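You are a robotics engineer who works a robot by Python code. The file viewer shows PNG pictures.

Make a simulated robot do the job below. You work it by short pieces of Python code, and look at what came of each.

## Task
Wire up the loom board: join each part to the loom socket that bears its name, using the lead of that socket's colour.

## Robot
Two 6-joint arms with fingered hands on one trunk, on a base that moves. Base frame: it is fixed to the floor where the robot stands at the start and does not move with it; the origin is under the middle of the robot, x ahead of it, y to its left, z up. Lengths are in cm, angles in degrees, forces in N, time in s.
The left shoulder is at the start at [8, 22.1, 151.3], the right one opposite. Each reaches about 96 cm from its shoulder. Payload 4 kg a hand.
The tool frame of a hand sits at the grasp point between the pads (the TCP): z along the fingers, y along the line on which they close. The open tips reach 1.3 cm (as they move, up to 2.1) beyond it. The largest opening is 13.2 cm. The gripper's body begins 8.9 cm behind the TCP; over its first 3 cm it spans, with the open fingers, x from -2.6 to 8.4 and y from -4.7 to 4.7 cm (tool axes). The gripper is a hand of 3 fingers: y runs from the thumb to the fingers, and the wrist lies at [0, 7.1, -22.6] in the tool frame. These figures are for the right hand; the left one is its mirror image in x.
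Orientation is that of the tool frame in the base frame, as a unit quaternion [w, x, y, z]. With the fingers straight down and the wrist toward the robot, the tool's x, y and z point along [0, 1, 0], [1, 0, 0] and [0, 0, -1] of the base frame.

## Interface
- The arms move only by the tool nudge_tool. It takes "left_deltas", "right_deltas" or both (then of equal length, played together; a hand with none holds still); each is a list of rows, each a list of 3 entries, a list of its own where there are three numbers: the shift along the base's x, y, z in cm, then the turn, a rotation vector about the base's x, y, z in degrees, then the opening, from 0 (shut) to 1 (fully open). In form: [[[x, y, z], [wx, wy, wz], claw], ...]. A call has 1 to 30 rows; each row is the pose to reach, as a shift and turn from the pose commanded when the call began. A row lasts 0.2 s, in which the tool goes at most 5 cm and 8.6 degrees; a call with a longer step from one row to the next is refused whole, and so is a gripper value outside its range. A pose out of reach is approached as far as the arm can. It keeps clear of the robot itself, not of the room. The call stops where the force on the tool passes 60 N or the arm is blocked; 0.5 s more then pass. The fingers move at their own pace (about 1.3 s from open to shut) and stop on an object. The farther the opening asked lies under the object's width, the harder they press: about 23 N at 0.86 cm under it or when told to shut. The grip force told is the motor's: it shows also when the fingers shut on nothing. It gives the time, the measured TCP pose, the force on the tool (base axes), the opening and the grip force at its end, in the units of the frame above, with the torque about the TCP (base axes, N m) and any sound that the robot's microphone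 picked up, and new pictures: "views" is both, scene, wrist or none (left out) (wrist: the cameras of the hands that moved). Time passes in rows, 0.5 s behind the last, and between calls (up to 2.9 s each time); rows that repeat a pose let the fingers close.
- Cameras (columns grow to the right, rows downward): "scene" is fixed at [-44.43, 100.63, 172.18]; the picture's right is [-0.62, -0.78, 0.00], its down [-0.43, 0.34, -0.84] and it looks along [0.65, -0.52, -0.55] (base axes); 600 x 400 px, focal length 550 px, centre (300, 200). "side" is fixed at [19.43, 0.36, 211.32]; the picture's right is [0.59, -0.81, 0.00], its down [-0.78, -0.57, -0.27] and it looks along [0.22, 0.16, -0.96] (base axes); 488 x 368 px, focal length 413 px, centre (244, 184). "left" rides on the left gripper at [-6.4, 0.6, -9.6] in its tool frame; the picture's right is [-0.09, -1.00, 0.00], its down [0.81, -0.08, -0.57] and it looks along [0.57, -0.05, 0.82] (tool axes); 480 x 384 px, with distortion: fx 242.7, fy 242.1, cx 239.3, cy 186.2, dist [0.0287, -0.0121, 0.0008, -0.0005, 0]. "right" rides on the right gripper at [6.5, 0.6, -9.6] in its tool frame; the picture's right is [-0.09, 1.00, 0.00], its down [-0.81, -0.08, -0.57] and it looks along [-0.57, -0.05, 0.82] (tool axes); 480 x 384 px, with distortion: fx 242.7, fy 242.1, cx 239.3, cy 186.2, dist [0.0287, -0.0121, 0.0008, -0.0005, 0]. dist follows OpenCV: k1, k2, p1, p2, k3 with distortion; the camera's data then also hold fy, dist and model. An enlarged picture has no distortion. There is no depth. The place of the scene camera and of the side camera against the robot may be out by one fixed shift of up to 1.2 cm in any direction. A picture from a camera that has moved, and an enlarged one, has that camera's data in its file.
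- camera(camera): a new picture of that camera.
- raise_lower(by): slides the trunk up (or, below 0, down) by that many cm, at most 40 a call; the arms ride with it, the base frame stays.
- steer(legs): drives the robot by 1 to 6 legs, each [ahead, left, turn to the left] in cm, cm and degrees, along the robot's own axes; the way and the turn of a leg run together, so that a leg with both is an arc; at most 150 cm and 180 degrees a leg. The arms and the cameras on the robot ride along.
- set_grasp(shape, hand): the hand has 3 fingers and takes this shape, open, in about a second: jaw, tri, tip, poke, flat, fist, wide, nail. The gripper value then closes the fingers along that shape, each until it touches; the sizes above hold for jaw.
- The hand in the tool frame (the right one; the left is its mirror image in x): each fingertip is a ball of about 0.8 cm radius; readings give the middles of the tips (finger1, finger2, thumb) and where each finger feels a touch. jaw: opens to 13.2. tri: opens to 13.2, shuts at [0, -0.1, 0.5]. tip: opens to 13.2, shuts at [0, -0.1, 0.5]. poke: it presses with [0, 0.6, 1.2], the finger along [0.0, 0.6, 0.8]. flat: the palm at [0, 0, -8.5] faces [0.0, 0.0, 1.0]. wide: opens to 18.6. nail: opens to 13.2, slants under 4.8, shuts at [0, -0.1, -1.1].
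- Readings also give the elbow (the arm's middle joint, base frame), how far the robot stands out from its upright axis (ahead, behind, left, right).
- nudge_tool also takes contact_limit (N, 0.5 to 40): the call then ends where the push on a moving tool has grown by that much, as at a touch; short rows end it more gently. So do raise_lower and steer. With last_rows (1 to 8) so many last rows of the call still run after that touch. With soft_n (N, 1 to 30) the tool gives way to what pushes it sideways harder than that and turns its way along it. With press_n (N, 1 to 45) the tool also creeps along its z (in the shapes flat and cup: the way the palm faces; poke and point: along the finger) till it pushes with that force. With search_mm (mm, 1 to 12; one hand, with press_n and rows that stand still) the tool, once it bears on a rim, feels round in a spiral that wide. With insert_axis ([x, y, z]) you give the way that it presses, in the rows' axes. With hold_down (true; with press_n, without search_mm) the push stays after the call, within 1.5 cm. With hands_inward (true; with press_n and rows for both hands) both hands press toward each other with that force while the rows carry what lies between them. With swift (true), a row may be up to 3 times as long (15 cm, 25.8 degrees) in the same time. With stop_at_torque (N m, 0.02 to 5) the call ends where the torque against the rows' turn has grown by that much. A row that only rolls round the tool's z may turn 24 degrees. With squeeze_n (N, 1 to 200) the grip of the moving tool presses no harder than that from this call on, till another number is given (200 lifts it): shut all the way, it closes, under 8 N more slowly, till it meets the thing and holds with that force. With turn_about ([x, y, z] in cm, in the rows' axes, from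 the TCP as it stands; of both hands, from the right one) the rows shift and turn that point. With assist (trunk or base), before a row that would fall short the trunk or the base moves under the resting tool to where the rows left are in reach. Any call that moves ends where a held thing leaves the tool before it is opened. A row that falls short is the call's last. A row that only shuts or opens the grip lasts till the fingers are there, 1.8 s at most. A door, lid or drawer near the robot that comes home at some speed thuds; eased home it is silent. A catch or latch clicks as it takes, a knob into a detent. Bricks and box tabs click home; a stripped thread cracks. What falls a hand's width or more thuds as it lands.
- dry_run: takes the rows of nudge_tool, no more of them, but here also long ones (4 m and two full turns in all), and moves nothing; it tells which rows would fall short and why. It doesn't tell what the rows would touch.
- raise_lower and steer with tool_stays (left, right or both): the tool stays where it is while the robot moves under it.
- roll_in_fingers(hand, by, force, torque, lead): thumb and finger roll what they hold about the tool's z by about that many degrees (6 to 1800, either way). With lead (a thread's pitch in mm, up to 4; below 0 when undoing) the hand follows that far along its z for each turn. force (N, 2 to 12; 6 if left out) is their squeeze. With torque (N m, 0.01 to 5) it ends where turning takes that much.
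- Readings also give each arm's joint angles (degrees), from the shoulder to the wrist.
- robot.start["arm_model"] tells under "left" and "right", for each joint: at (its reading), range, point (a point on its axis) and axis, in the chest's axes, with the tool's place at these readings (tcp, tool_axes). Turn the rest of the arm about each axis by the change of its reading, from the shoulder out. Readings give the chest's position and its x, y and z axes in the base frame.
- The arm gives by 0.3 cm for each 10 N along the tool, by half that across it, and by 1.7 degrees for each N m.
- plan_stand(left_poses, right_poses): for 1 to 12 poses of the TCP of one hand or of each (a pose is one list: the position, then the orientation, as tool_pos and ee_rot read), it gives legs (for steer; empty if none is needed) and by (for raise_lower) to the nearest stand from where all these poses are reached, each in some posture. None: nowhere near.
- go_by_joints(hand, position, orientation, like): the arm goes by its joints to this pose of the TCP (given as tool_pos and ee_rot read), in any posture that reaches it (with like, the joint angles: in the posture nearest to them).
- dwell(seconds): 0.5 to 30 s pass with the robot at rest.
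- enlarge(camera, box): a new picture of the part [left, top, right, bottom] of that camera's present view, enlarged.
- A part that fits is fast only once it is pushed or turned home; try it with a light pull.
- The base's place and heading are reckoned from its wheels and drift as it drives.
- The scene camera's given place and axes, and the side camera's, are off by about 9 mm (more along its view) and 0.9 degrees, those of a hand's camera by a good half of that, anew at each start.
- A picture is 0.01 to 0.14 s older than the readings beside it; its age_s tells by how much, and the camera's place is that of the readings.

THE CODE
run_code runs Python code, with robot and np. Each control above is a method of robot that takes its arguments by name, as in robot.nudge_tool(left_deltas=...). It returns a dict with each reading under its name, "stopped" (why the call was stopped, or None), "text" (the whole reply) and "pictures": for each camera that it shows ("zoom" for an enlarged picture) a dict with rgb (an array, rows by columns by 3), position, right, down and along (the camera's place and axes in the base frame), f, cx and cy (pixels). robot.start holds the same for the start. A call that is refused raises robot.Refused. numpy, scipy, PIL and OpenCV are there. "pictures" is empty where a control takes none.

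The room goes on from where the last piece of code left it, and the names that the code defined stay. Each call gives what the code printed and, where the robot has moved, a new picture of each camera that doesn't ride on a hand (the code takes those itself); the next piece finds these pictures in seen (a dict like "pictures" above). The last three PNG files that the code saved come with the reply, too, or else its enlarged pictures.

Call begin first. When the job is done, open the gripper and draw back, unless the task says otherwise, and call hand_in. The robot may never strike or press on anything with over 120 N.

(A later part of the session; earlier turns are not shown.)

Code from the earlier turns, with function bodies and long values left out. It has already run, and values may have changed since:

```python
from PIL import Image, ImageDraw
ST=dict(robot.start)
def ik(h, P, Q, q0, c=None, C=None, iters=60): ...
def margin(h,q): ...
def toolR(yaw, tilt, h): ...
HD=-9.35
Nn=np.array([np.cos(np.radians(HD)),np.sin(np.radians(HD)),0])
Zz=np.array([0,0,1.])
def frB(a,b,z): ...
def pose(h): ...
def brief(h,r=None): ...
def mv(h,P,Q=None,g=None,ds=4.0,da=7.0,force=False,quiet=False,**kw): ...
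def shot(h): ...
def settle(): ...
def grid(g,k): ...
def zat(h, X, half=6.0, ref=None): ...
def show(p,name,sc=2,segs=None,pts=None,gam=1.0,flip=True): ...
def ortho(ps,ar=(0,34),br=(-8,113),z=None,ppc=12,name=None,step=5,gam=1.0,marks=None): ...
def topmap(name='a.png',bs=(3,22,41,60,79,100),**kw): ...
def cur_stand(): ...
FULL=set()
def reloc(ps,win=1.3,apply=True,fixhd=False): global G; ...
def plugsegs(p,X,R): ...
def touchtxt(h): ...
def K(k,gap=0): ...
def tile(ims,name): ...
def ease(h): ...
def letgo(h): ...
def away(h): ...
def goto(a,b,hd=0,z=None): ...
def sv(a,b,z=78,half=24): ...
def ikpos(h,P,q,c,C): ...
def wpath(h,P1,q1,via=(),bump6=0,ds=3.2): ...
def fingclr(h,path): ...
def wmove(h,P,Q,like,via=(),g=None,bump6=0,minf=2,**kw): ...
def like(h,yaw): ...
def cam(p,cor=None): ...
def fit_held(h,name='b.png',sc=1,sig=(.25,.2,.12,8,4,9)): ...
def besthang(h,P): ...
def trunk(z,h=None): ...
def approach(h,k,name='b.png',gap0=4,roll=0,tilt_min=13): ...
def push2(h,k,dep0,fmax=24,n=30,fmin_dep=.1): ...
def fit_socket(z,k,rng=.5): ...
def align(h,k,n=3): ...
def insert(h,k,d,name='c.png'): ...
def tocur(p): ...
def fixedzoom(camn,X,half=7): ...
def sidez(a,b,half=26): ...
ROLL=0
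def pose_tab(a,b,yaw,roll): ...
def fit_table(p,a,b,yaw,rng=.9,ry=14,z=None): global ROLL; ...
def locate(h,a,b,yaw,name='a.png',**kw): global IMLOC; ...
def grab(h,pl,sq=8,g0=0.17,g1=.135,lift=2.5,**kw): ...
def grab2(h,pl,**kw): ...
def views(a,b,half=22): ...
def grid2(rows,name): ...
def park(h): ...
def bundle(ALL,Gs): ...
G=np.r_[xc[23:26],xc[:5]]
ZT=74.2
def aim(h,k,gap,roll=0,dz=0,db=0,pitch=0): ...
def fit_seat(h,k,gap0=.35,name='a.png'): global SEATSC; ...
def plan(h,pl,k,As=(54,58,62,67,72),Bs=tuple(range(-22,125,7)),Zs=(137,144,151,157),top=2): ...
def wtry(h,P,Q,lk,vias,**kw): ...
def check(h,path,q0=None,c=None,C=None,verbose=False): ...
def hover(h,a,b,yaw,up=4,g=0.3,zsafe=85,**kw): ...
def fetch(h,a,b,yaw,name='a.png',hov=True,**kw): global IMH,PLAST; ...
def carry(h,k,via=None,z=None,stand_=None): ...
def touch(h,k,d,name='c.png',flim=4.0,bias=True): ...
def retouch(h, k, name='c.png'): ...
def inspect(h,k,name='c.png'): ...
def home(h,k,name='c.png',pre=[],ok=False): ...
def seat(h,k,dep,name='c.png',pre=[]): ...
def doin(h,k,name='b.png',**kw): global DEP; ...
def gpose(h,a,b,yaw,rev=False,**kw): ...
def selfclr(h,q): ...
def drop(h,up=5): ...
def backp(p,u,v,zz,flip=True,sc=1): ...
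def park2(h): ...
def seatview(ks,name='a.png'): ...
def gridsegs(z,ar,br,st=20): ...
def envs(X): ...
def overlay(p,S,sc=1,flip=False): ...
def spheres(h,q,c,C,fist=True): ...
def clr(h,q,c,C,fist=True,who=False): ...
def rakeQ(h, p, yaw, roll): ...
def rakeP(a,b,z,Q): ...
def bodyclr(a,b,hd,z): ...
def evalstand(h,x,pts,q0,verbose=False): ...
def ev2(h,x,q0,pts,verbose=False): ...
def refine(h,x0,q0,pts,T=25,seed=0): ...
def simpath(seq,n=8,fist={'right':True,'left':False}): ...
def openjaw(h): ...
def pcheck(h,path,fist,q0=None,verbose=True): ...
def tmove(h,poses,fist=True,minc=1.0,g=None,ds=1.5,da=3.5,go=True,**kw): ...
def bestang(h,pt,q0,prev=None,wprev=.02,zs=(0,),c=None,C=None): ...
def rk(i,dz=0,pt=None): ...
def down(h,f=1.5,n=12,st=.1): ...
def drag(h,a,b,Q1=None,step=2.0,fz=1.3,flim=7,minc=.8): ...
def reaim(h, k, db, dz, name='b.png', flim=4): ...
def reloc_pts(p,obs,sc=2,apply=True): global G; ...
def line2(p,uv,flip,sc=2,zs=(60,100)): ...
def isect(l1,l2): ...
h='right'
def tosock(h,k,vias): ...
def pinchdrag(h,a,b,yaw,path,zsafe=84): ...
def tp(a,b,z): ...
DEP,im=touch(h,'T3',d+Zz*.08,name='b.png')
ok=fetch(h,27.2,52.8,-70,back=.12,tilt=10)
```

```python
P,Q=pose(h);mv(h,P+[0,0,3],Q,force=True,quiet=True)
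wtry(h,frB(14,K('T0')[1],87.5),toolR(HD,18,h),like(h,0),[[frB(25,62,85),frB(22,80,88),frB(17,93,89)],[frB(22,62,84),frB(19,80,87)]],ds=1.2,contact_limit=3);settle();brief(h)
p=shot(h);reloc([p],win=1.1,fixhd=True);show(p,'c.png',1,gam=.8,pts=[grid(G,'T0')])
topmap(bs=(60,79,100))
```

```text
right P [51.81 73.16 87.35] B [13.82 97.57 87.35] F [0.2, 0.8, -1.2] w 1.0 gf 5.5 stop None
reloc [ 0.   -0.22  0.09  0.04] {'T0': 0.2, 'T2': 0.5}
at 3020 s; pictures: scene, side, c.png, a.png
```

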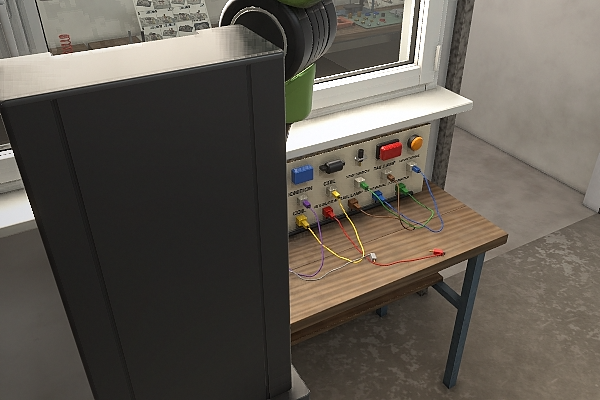

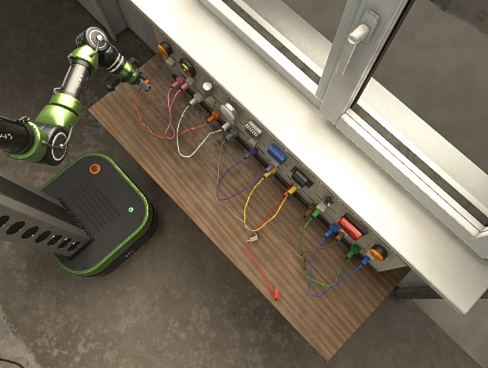

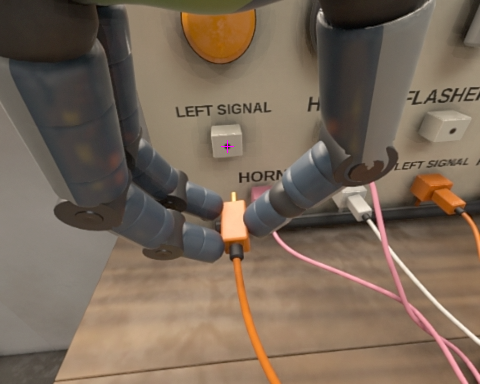

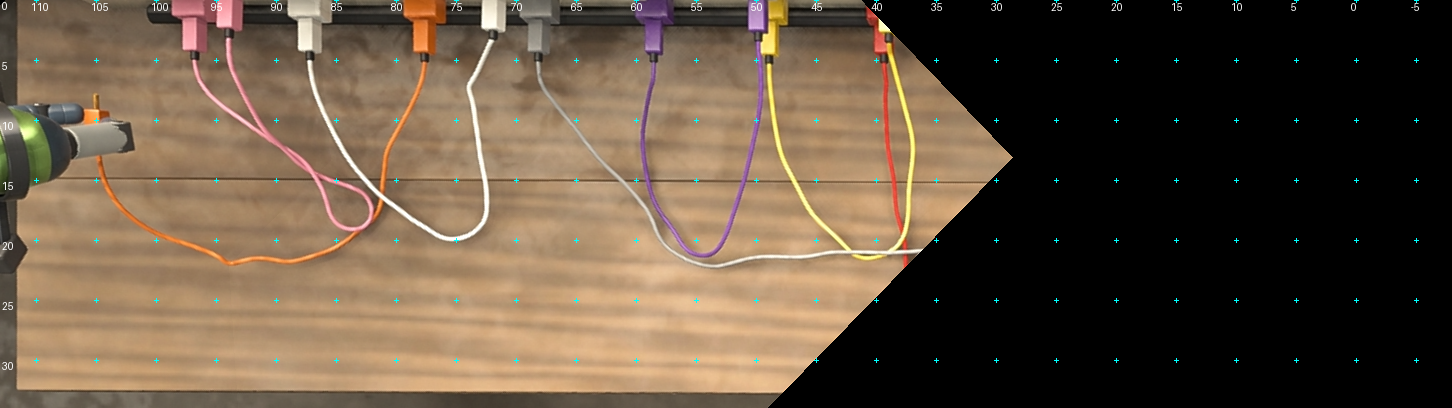

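```python
d=approach(h,'T0',name='a.png',tilt_min=15);DEP,im=touch(h,'T0',d+Zz*.05,name='b.png');print(DEP,ST[h+'_wrist_torque'])
```

```text
held fit [ 0.01 -0.   -0.    0.73  0.73  0.5 ] score 0.80 in tool [-0.07 -0.04  0.81] axis [-0.98 -0.03  0.2 ]
meas: gap 1.17 db -0.09 dz 0.15 yaw -0.2 pitch 3.1 | plug 0.68 ring 0.98 shift 0.01 -0.03
meas: gap 0.71 db 0.07 dz -0.06 yaw -0.1 pitch 2.4 | plug 0.75 ring 0.98 shift -0.01 0.00
meas: gap 0.73 db 0.02 dz -0.07 yaw 0.1 pitch 2.2 | plug 0.76 ring 0.98 shift -0.05 -0.01
tilt 14.7 q [-30.6, 19.3, 0.0, 60.2, -41.5, -89.6, -52.4]
touch -0.11:0.3 -0.08:0.5 -0.01:2.9 0.03:5.6 []
0.02742537972936543 [-0.01, 0.05, 0.0]
at 3032 s; pictures: scene, side, a.png, b.png
```

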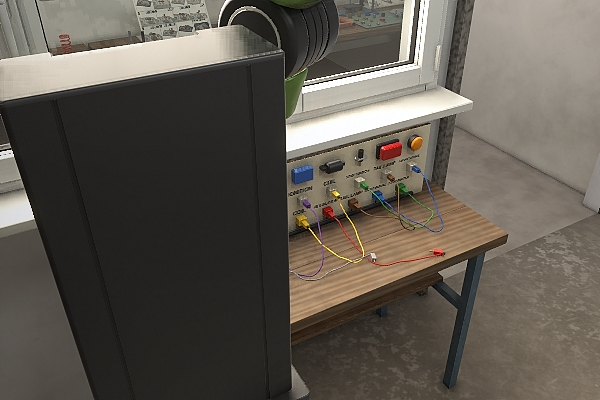

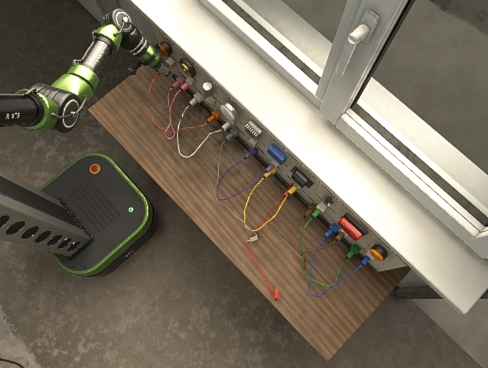

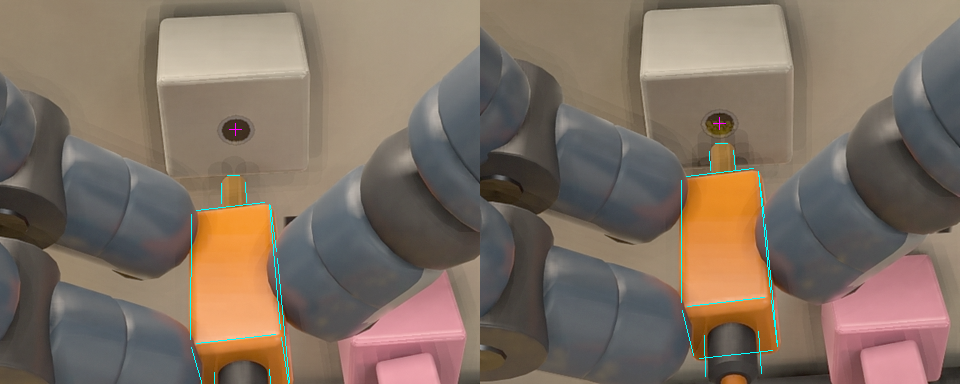

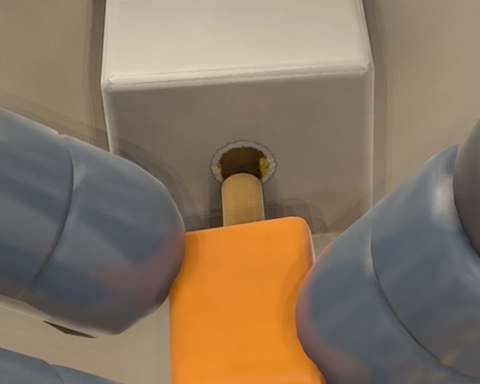

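```python
DEP,im=reaim(h,'T0',0,.27)
```

```text
touch 0.08:0.3 0.12:0.8 0.20:2.0 0.24:2.8 0.52:3.2 []
at 3039 s; pictures: scene, side, b.png
```

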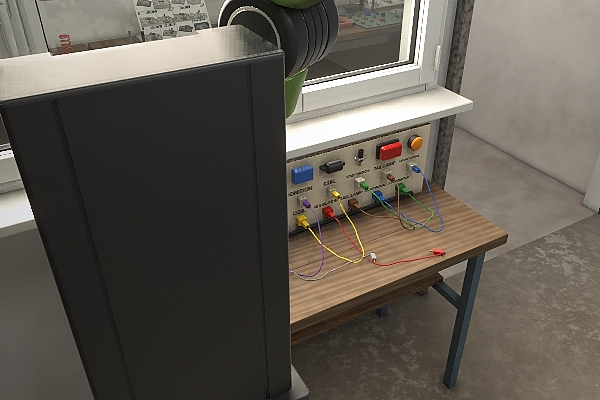

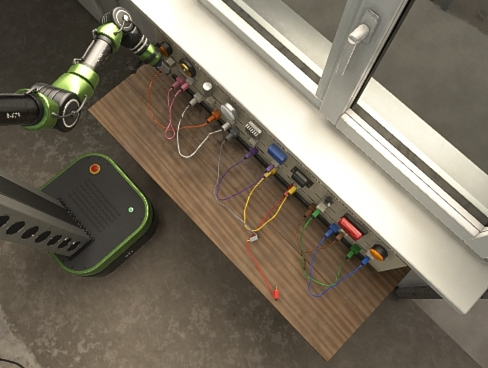

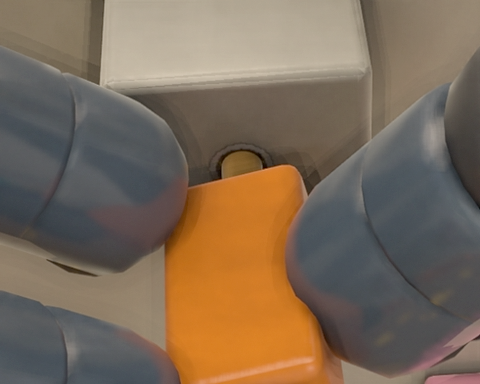

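```python
ok=seat(h,'T0',DEP,name='b.png',pre=[im]);print(ok,FULL)
if ok:
    wtry(h,frB(24,62,92),toolR(HD,18,h),like(h,0),[[frB(19,92,95),frB(22,75,94)],[frB(18,85,94)]],g=.3)
    goto(63,82,0,151)
    wtry(h,frB(16,62,90),toolR(HD,18,h),like(h,0),[[]],g=.3);settle();reloc([shot(h)],win=1.3)
    mv(h,frB(22,36,84),toolR(HD,10,h));settle()
    z=zat(h,frB(22.5,36,ZT+.6),6);pl=fit_table(z,22.5,36.1,160,rng=1.1,ry=18);show(z,'a.png',2,segs=plugsegs(z,*pose_tab(*pl,ROLL)))
```

```text
T0 0.43:4 0.58:4 0.62:7 0.63:10 0.70:10 0.73:12 0.75:14 Flat 0.5 4.3 T [-0.    0.02  0.03] NO SNAP
held fit [-0.33  0.02 -0.09 -4.42  8.9   5.74] score 0.47 in tool [ 0.32 -0.01  0.72] axis [-0.93  0.05  0.37]
too shallow, still held 0.7509695961090884 0.34670599610755065
False {'B5', 'T8', 'T6', 'B7', 'B2', 'B1', 'B4', 'B3', 'B8', 'B0', 'T9', 'B6', 'B9', 'T7', 'T5', 'T3', 'T1'}
at 3046 s; pictures: scene, side, b.png
```

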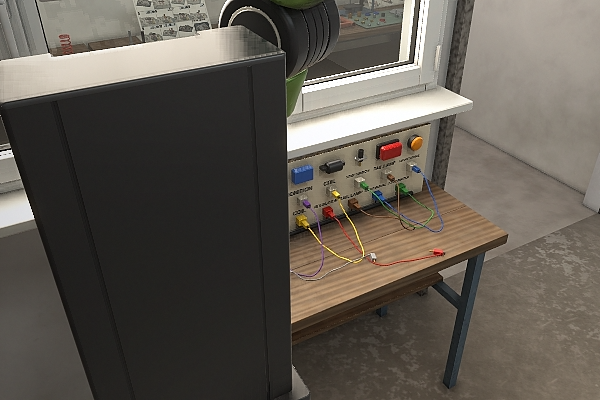

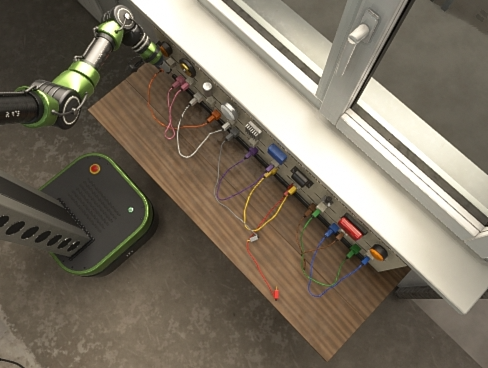

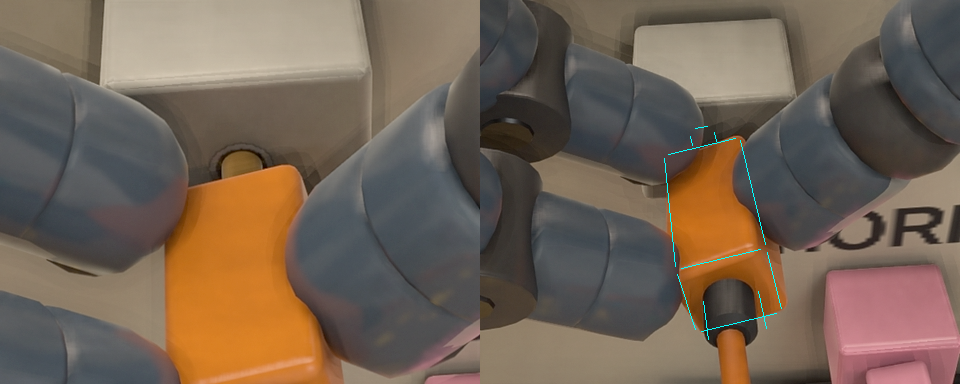

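```python
ease(h); print(ST[h+'_mean force'],ST[h+'_width']); touchtxt(h)
im1=show(zat(h,grid(G,'T0')-.3*Nn,1.6),None,1,gam=.7,pts=[grid(G,'T0')])
im2=Image.fromarray(fixedzoom('side',grid(G,'T0')-Nn*1.5,5)['rgb']).resize((509,384));tile([im1,im2],'a.png')
```

```text
[-4.16, 0.02, 0.07] 0.97
['right_fingertips: [[1.21, 1.21, 0.48], [-1.34, 0.93, 0.32], [0.04, -1.17, 0.36]]', 'right_touch: [[1.11, 0.73, 0.25], [-1.11, 0.72, 1.17], [0.09, -0.62, 0.51]]']
at 3048 s; pictures: scene, side, a.png
```

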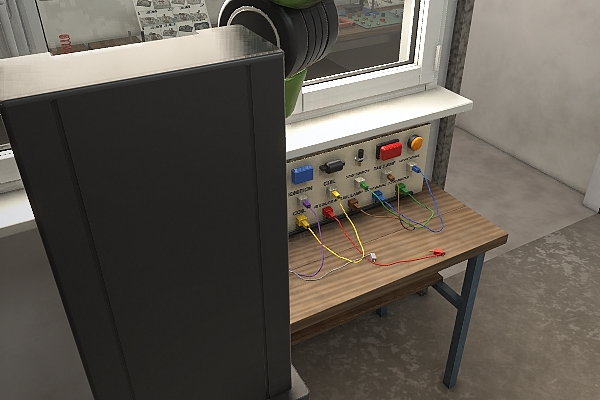

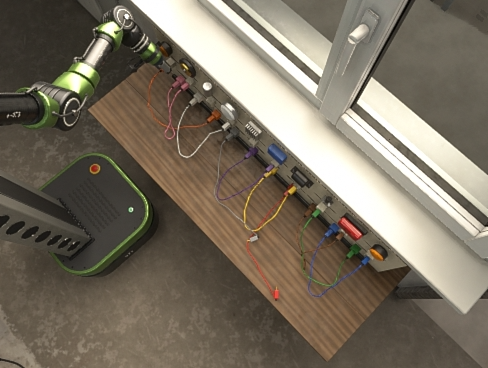

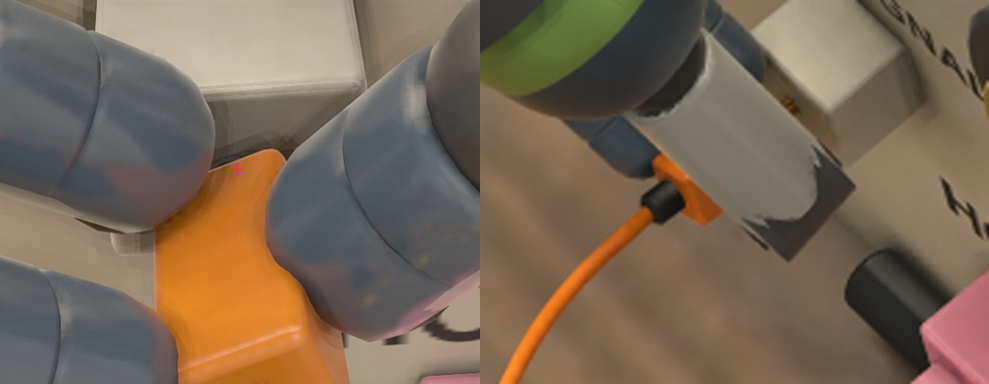

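```python
ok=home(h,'T0','b.png',[im]);print(ok,FULL)
```

```text
seat T0: gap 0.64 roll -27 pitch 0.5 yaw 3.7 shift 0.06 0.00 scores [0.66 0.36]
regrip err [ 0.14 -0.06  0.09] F [0.09, 1.54, -0.05] w 0.89
['right_fingertips: [[1.21, 1.08, 0.51], [-1.26, 1.37, 0.59], [0.0, -1.3, 0.38]]', 'right_touch: [[0.92, 0.59, 0.51], [-1.22, 0.79, 0.45], [0.06, -0.6, 0.43]]']
T0 0.58:2 0.81:5 0.67:6 0.75:8 0.76:8 0.89:10 1.13:8['heard: snap'] Flat 0.3 0.1 T [-0.03  0.02  0.  ] SNAP
extra 0.05:10 0.06:13
seat T0: gap 0.14 roll -9 pitch -5.3 yaw 1.8 shift -0.03 -0.13 scores [0.66 0.39]
True {'B5', 'T8', 'T6', 'B7', 'B2', 'B1', 'B4', 'B3', 'B8', 'B0', 'T9', 'B6', 'B9', 'T7', 'T5', 'T3', 'T1', 'T0'}
at 3074 s; pictures: scene, side, b.png
```

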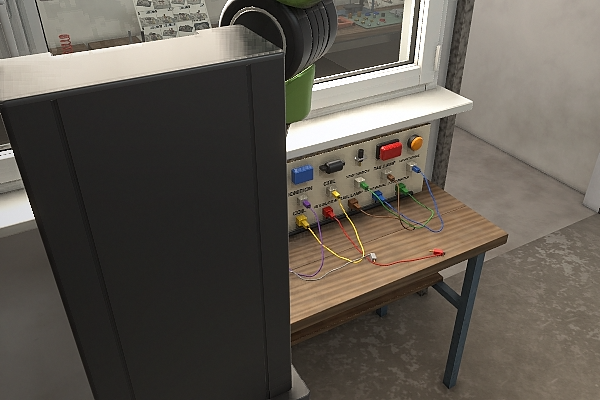

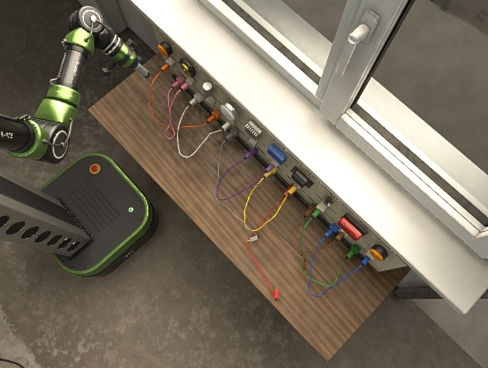

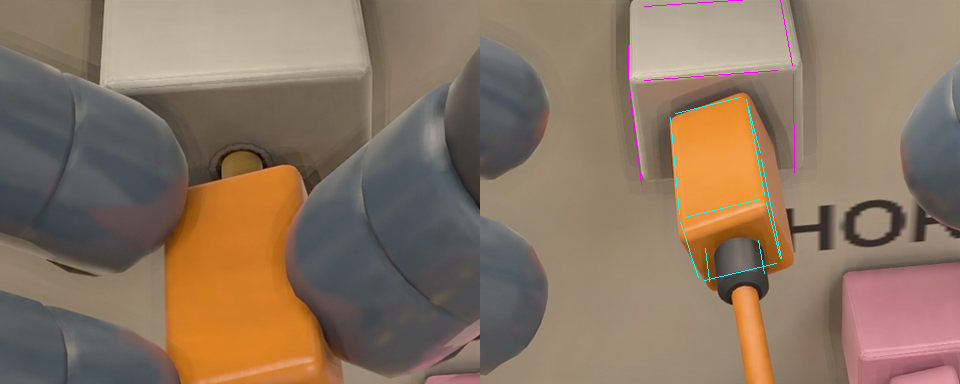

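```python
wtry(h,frB(22,66,93),toolR(HD,18,h),like(h,0),[[frB(18,92,95),frB(20,77,94)],[frB(17,85,94)]],g=.3)
goto(63,82,0,151)
wtry(h,frB(15,60,90),toolR(HD,18,h),like(h,0),[[]],g=.3);settle();reloc([shot(h)],win=1.3)
wtry(h,frB(22,36,84),toolR(HD,10,h),like(h,0),[[frB(21,48,90)]]);settle()
z=zat(h,frB(22.5,36,ZT+.6),6);pl=fit_table(z,22.5,36.1,160,rng=1.1,ry=18);show(z,'b.png',2,segs=plugsegs(z,*pose_tab(*pl,ROLL)));seatview(['T0','T1'])
```

```text
stand [ 62.8  81.5  -0.7 151.3]
reloc [-0.    0.28  0.02  0.  ] {'T4': 0.0}
plug a 22.05 b 36.18 yaw 155.9 roll -0 score 0.63
at 3087 s; pictures: scene, side, b.png, a.png
```

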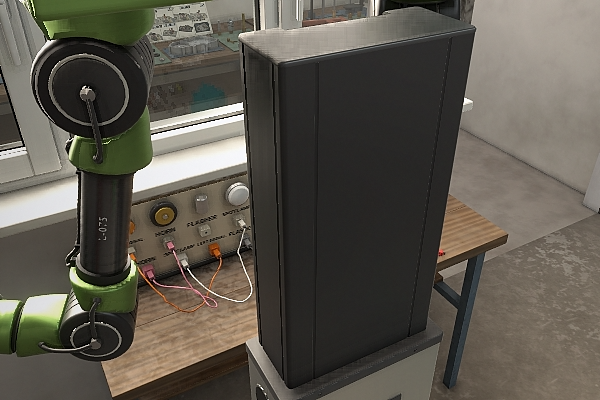

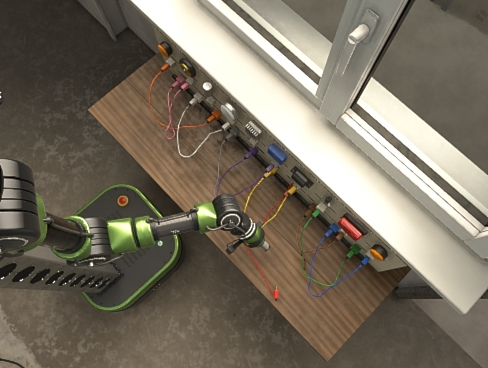

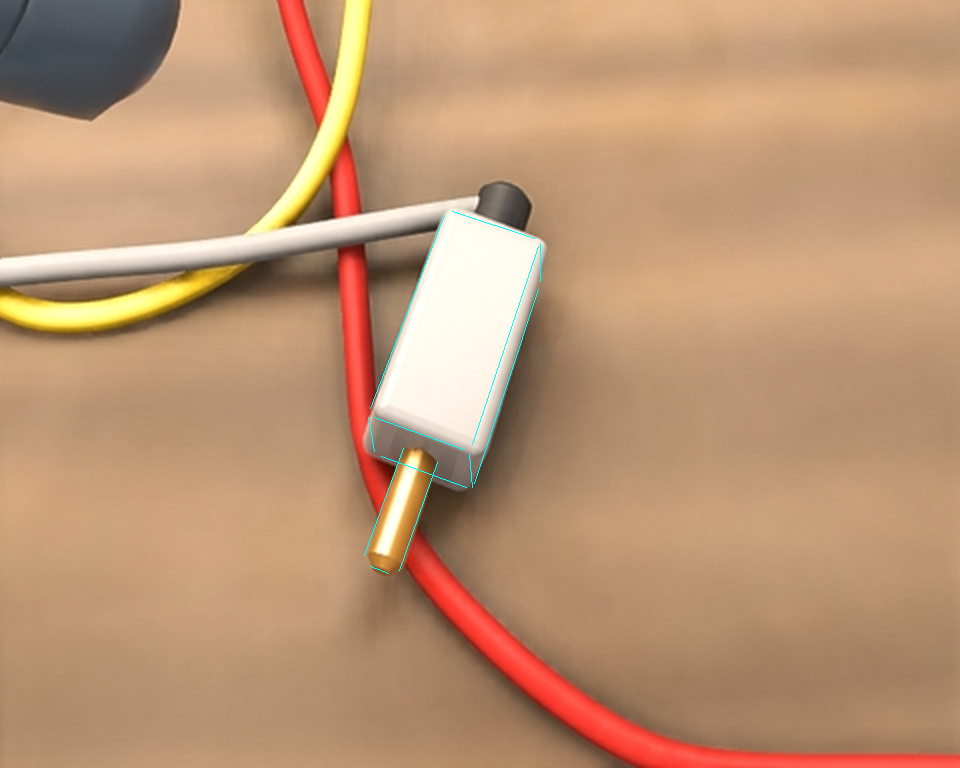

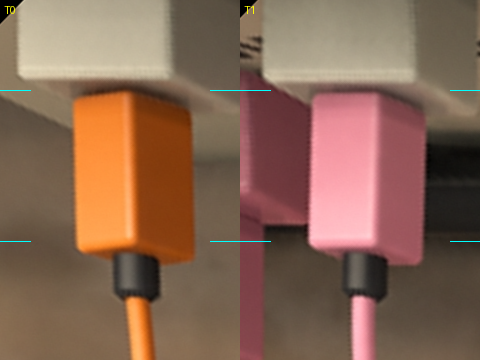

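```python
wtry(h,frB(20,48,85),toolR(HD,10,h),like(h,0),[[]]);settle()
z=zat(h,frB(21.5,48,ZT+.2),8);p=shot(h);ortho([z,p],ar=(12,32),br=(32,64),z=ZT+.2,ppc=30,name='a.png',step=2);
for a_,b_ in((21.4,48.5),(28.5,60)):
    q,e=ik(h,frB(a_,b_,81.5),toolR(HD-65,0,h),like(h,-65));print(q.round(0),margin(h,q).min())
```

```text
[  10.    8.    0.   71.  -24. -111.  -38.] 4.060741408629994
[  -7.   -5.    0.   85.  -13. -118.  -21.] -3.040798848593411
at 3088 s; pictures: scene, side, a.png
```

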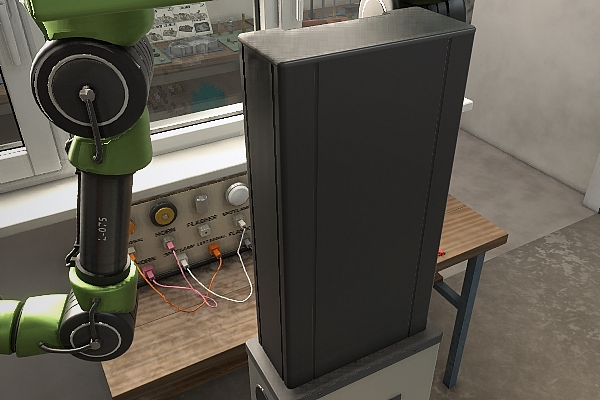

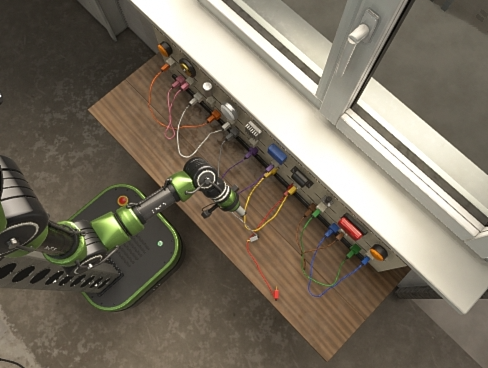

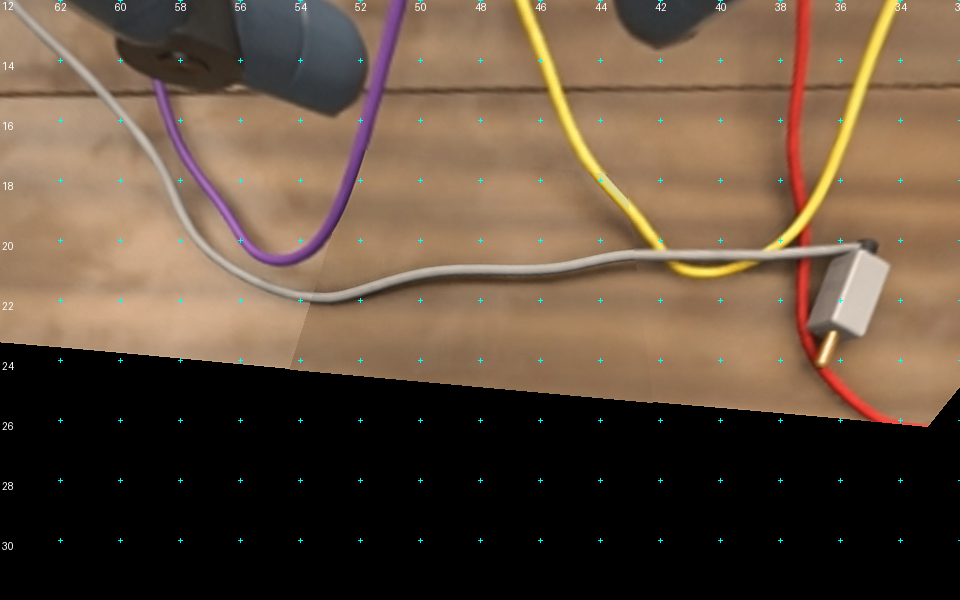

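```python
trunk(156.5)
ims=pinchdrag(h,21.05,48.2,-72,[(25,49),(28,54),(28.5,59.5)])
wtry(h,frB(21,46,85),toolR(HD,10,h),like(h,0),[[]]);settle()
z=zat(h,frB(23.5,46,ZT+.6),8);p=shot(h);tile(list(ims),'b.png');ortho([z,p],ar=(12,32),br=(32,64),z=ZT+.7,ppc=30,name='a.png',step=2);
```

```text
at 3124 s; pictures: scene, side, b.png, a.png
```

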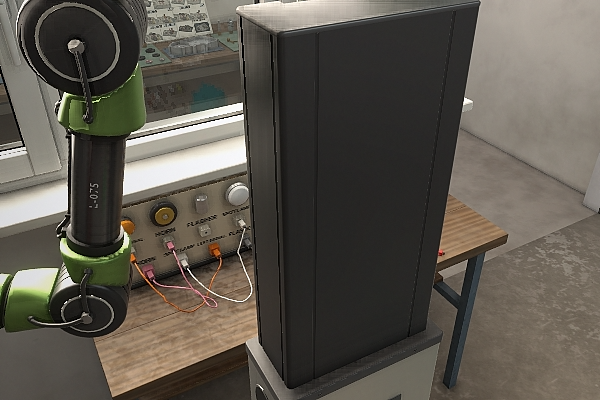

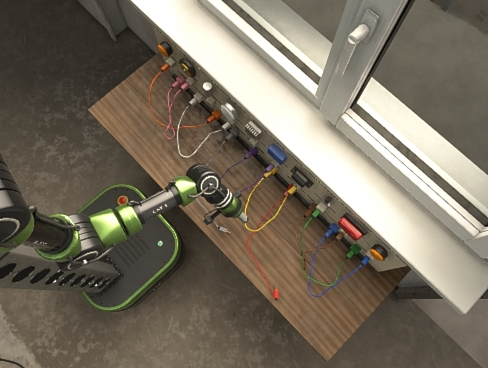

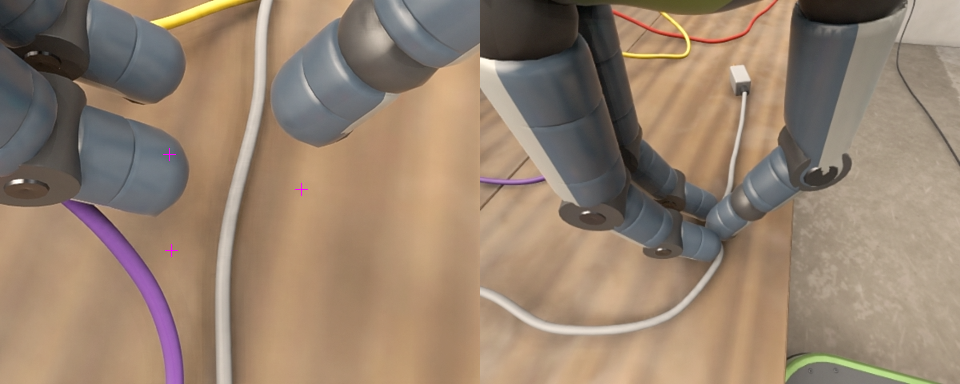

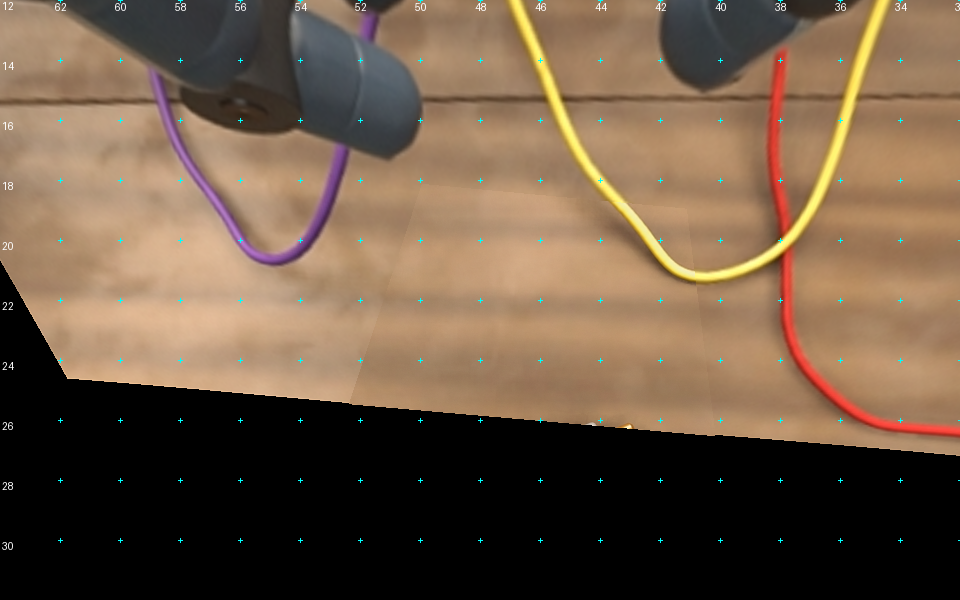

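```python
hover(h,26.9,45.5,-73);pl=locate(h,26.9,45.5,-73,rng=1.1,ry=18);print(pl,ST[h+'_joint angles'])
```

```text
plug a 27.27 b 45.17 yaw -67.6 roll -0 score 0.56
(np.float64(27.269979870963166), np.float64(45.174350995106536), np.float64(-67.62632708312161)) [14.9, -1.1, 0.0, 69.5, -23.8, -95.4, -25.9]
at 3129 s; pictures: scene, side, a.png
```

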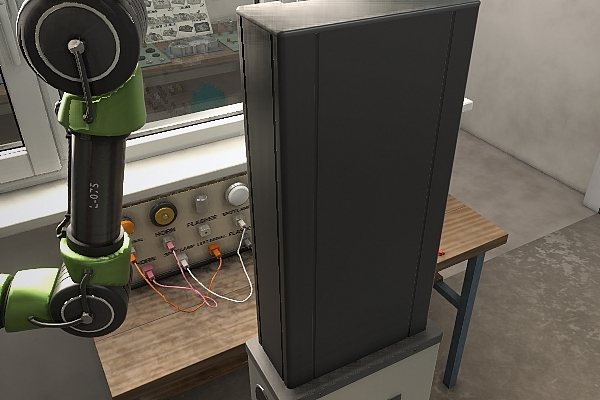

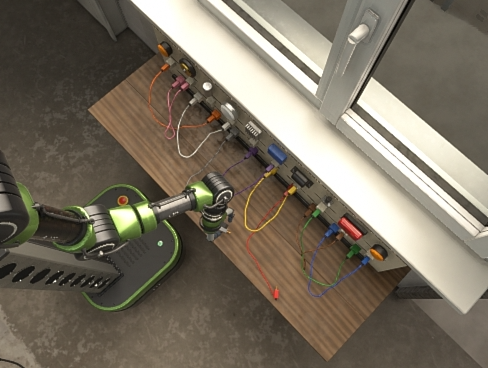

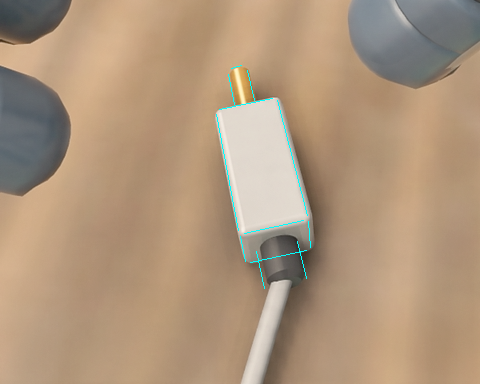

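```python
ok=fetch(h,*pl,hov=False,back=.12,tilt=9)
if ok:
    P,Q=pose(h);mv(h,P+[0,0,4],Q,force=True,quiet=True)
    wtry(h,frB(24,58,87),toolR(HD,18,h),like(h,0),[[]],ds=1.5)
    goto(63,92,0,153)
    tosock(h,'T2',[[frB(20,77,90)],[]]);print(ST[h+'_joint angles'])
```

```text
plug a 27.27 b 45.17 yaw -67.6 roll -0 score 0.56
plug a 27.32 b 45.19 yaw -68.0 roll 0 score 0.62
tips over table [0.87 1.21 0.89] err(tool) [0.02 0.12 0.09] F [ 0.3  -0.04  2.9 ]
F [-0.69, -0.23, 1.95] w 0.96
w 0.96 gf 8.2
['right_fingertips: [[1.22, 1.19, 0.48], [-1.21, 1.13, 0.51], [0.06, -1.26, 0.33]]', 'right_touch: [[1.19, 0.63, 0.43], [-1.12, 0.52, 0.58], [-0.08, -0.69, 0.42]]']
held fit [ 0.02  0.06  0.03 -0.93  1.43 -1.19] score 0.41 in tool [-0.04 -0.01  0.77] axis [-0.98 -0.03  0.18]
GOOD
stand [ 62.8  91.9  -0.7 153. ]
reloc [ 0.   -0.1  -0.03 -0.02] {'T2': 0.5, 'T4': 0.3}
[-24.2, 1.3, 0.0, 83.6, -43.2, -88.1, -57.2]
at 3150 s; pictures: scene, side, a.png, c.png
```

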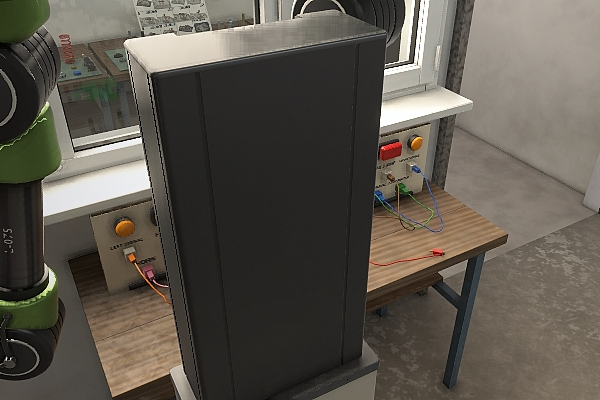

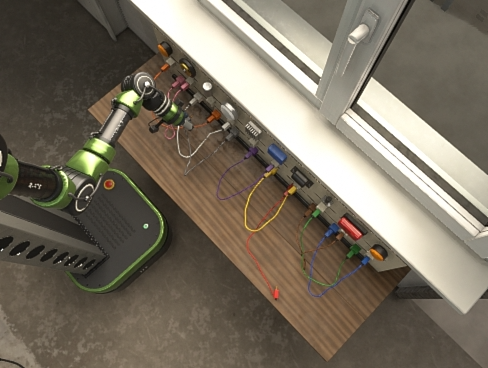

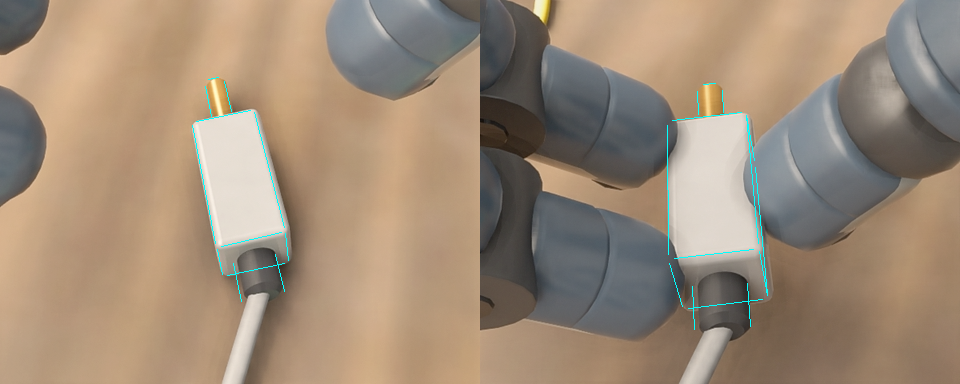

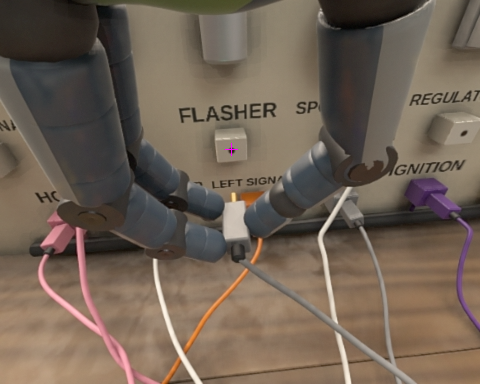

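```python
d=approach(h,'T2',name='a.png',tilt_min=14);DEP,im=touch(h,'T2',d+Zz*.12,name='b.png');print(DEP,ST[h+'_wrist_torque'])
```

```text
held fit [ 0.05 -0.08 -0.07  1.97  1.47  1.65] score 0.52 in tool [-0.08 -0.1   0.84] axis [-0.98 -0.    0.21]
meas: gap 1.37 db 0.21 dz -0.01 yaw -0.4 pitch 2.5 | plug 0.44 ring 0.98 shift 0.14 0.00
meas: gap 0.43 db 0.01 dz 0.07 yaw -0.5 pitch 3.1 | plug 0.46 ring 0.99 shift 0.13 0.01
tilt 14.0 q [-20.1, 13.5, 0.0, 68.4, -42.2, -86.0, -60.8]
touch -0.12:0.2 -0.08:-0.2 0.03:0.2 0.18:1.3 0.20:1.7 0.40:3.0 0.30:3.6 0.45:3.2 0.65:4.3 []
0.6528067584357513 [-0.01, 0.0, 0.01]
at 3165 s; pictures: scene, side, a.png, b.png
```

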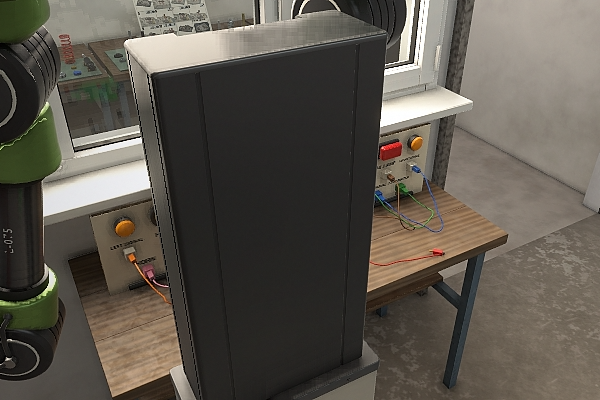

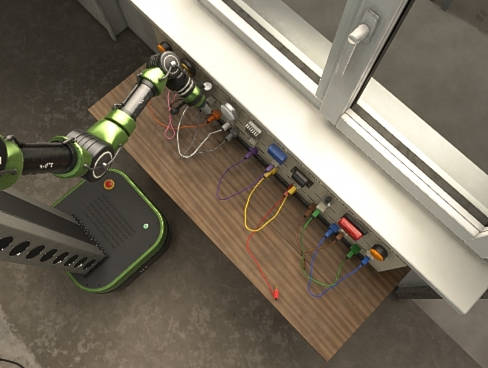

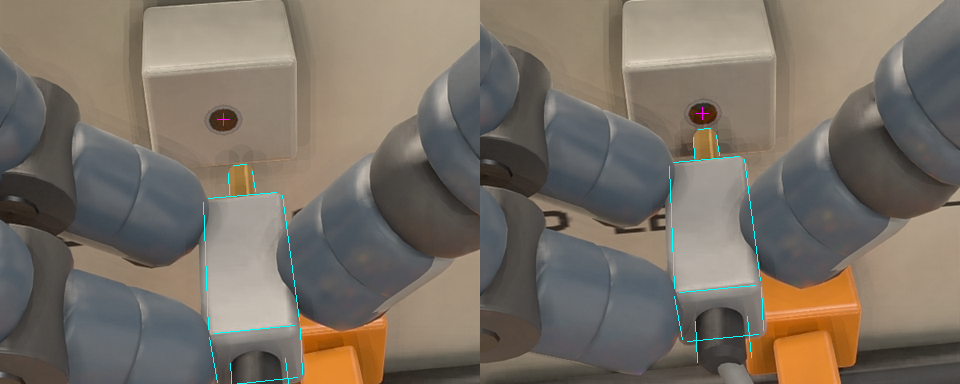

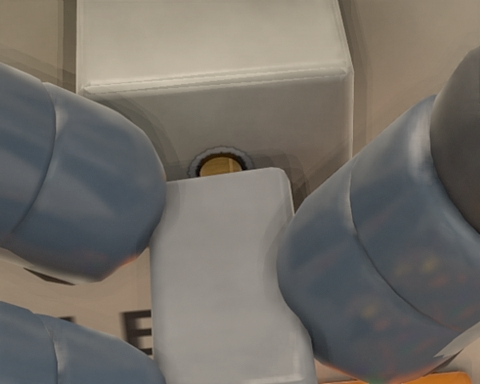

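```python
ok=seat(h,'T2',DEP,name='b.png',pre=[im]);print(ok,FULL)
if ok:
    wtry(h,frB(22,58,94),toolR(HD,18,h),like(h,0),[[frB(17,74,95)],[]],g=.3)
    goto(66,50,0,150)
    wtry(h,frB(27,19,85),toolR(HD+20,10,h),like(h,20),[[]],g=.3);settle()
    z=zat(h,frB(30,18.5,ZT+.6),6);pl=fit_table(z,29.8,18.3,42,rng=1.3,ry=18);show(z,'a.png',2,segs=plugsegs(z,*pose_tab(*pl,ROLL)))
```

```text
T2 0.62:5 0.62:8 0.67:10 0.68:12 0.69:14 Flat -0.5 -0.1 T [-0.03  0.11  0.04] NO SNAP
held fit [-0.2  -0.01  0.12 -3.49  3.49 -0.42] score 0.35 in tool [ 0.09 -0.1   0.74] axis [-0.97 -0.02  0.25]
seat T2: gap 0.45 roll -14 pitch 0.7 yaw 0.5 shift 0.16 -0.03 scores [0.39 0.31]
regrip err [-0.06  0.   -0.13] F [0.49, 0.19, 0.04] w 0.87
['right_fingertips: [[1.18, 1.09, 0.5], [-1.2, 1.11, 0.54], [-0.03, -1.35, 0.24]]', 'right_touch: [[1.04, 0.62, 0.53], [-1.08, 0.65, 0.45], [0.06, -0.65, 0.26]]']
T2 0.81:3 0.86:5 0.89:8 0.81:10 0.97:9 0.98:12 0.99:15 1.00:19 Flat 1.0 0.4 T [0.03 0.12 0.13] NO SNAP
seat T2: gap 0.19 roll -19 pitch 2.0 yaw -0.4 shift 0.09 -0.09 scores [0.4 0.3]
regrip err [ 0.05 -0.08  0.14] F [-0.35, 0.27, -0.18] w 0.94
['right_fingertips: [[1.22, 1.23, 0.48], [-1.14, 1.27, 0.48], [-0.01, -1.22, 0.44]]', 'right_touch: [[0.74, 0.72, 0.62], [-1.06, 0.77, 0.55], [-0.01, -0.51, 0.44]]']
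T2 1.06:2 1.08:6 1.10:8 1.29:11['heard: snap'] Flat -1.4 0.4 T [-0.01  0.07  0.05] SNAP
extra 0.01:12 0.04:16
seat T2: gap 0.03 roll -19 pitch 1.1 yaw -0.7 shift 0.23 0.03 scores [0.39 0.31]
True {'B2', 'B7', 'B9', 'T5', 'T2', 'B1', 'B4', 'T9', 'B6', 'T3', 'T1', 'B5', 'T8', 'B8', 'B0', 'T7', 'T6', 'B3', 'T0'}
stand [ 65.3  49.7  -0.5 150.1]
plug a 28.81 b 18.96 yaw 41.1 roll 0 score 0.73
at 3221 s; pictures: scene, side, b.png, a.png
```

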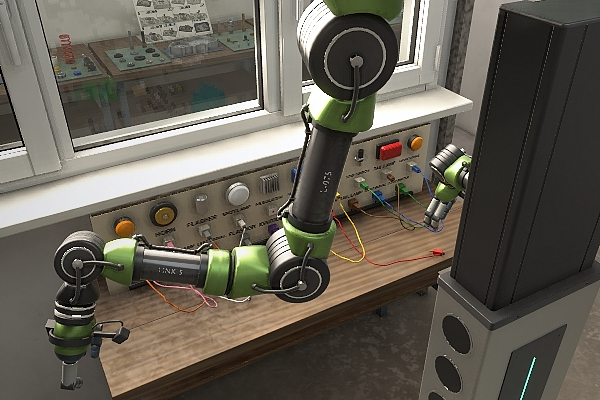

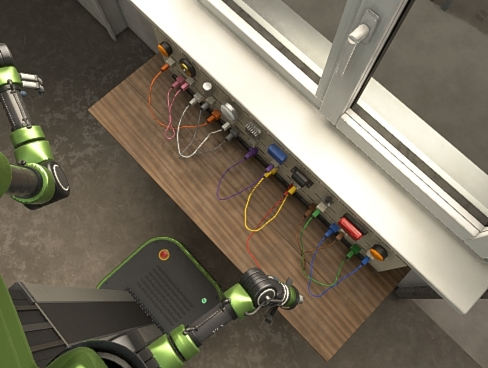

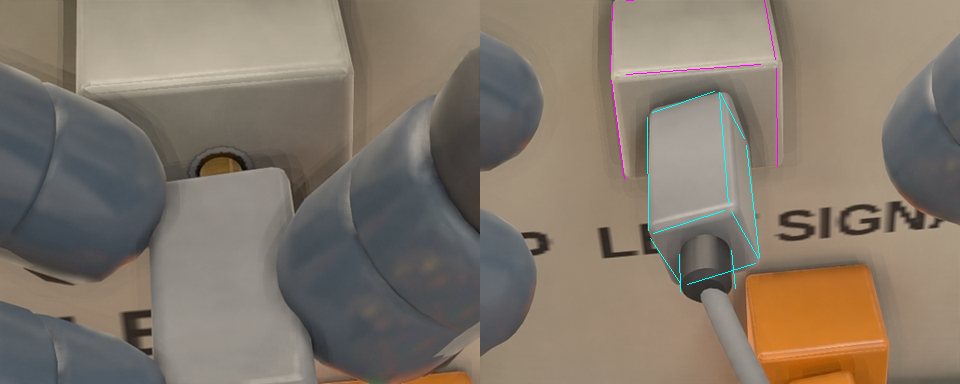

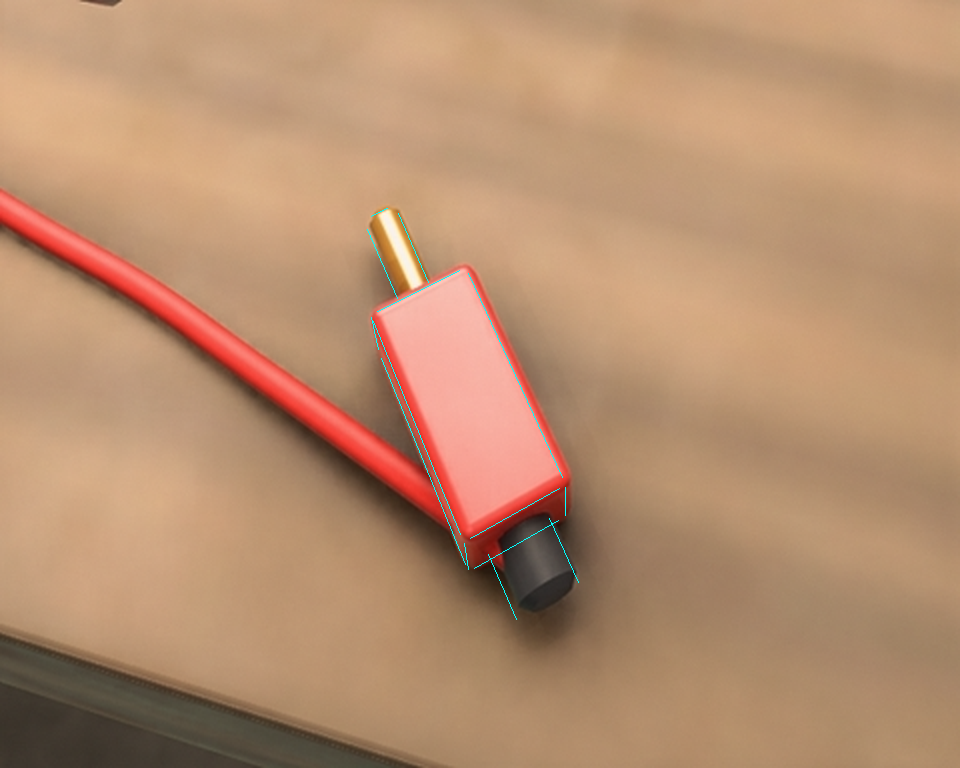

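```python
ok=fetch(h,*pl,back=.12,tilt=9);print(ST[h+'_joint angles'])
```

```text
plug a 28.93 b 18.91 yaw 40.0 roll 0 score 0.78
plug a 28.94 b 18.85 yaw 40.5 roll -0 score 0.79
tips over table [0.85 1.24 0.83] err(tool) [ 0.06 -0.02  0.06] F [0.   0.45 2.05]
F [0.03, -0.65, 0.83] w 1.01
w 1.0 gf 8.0
['right_fingertips: [[1.17, 1.22, 0.52], [-1.19, 1.3, 0.52], [0.03, -1.29, 0.35]]', 'right_touch: [[1.12, 0.6, 0.34], [-1.15, 0.68, 0.63], [-0.01, -0.64, 0.42]]']
held fit [-0.05  0.01 -0.05  2.28  1.68  1.33] score 0.71 in tool [-0.08  0.01  0.83] axis [-0.98  0.02  0.19]
GOOD
[17.3, -18.5, 0.0, 92.5, -17.8, -41.1, -134.6]
at 3233 s; pictures: scene, side, a.png
```

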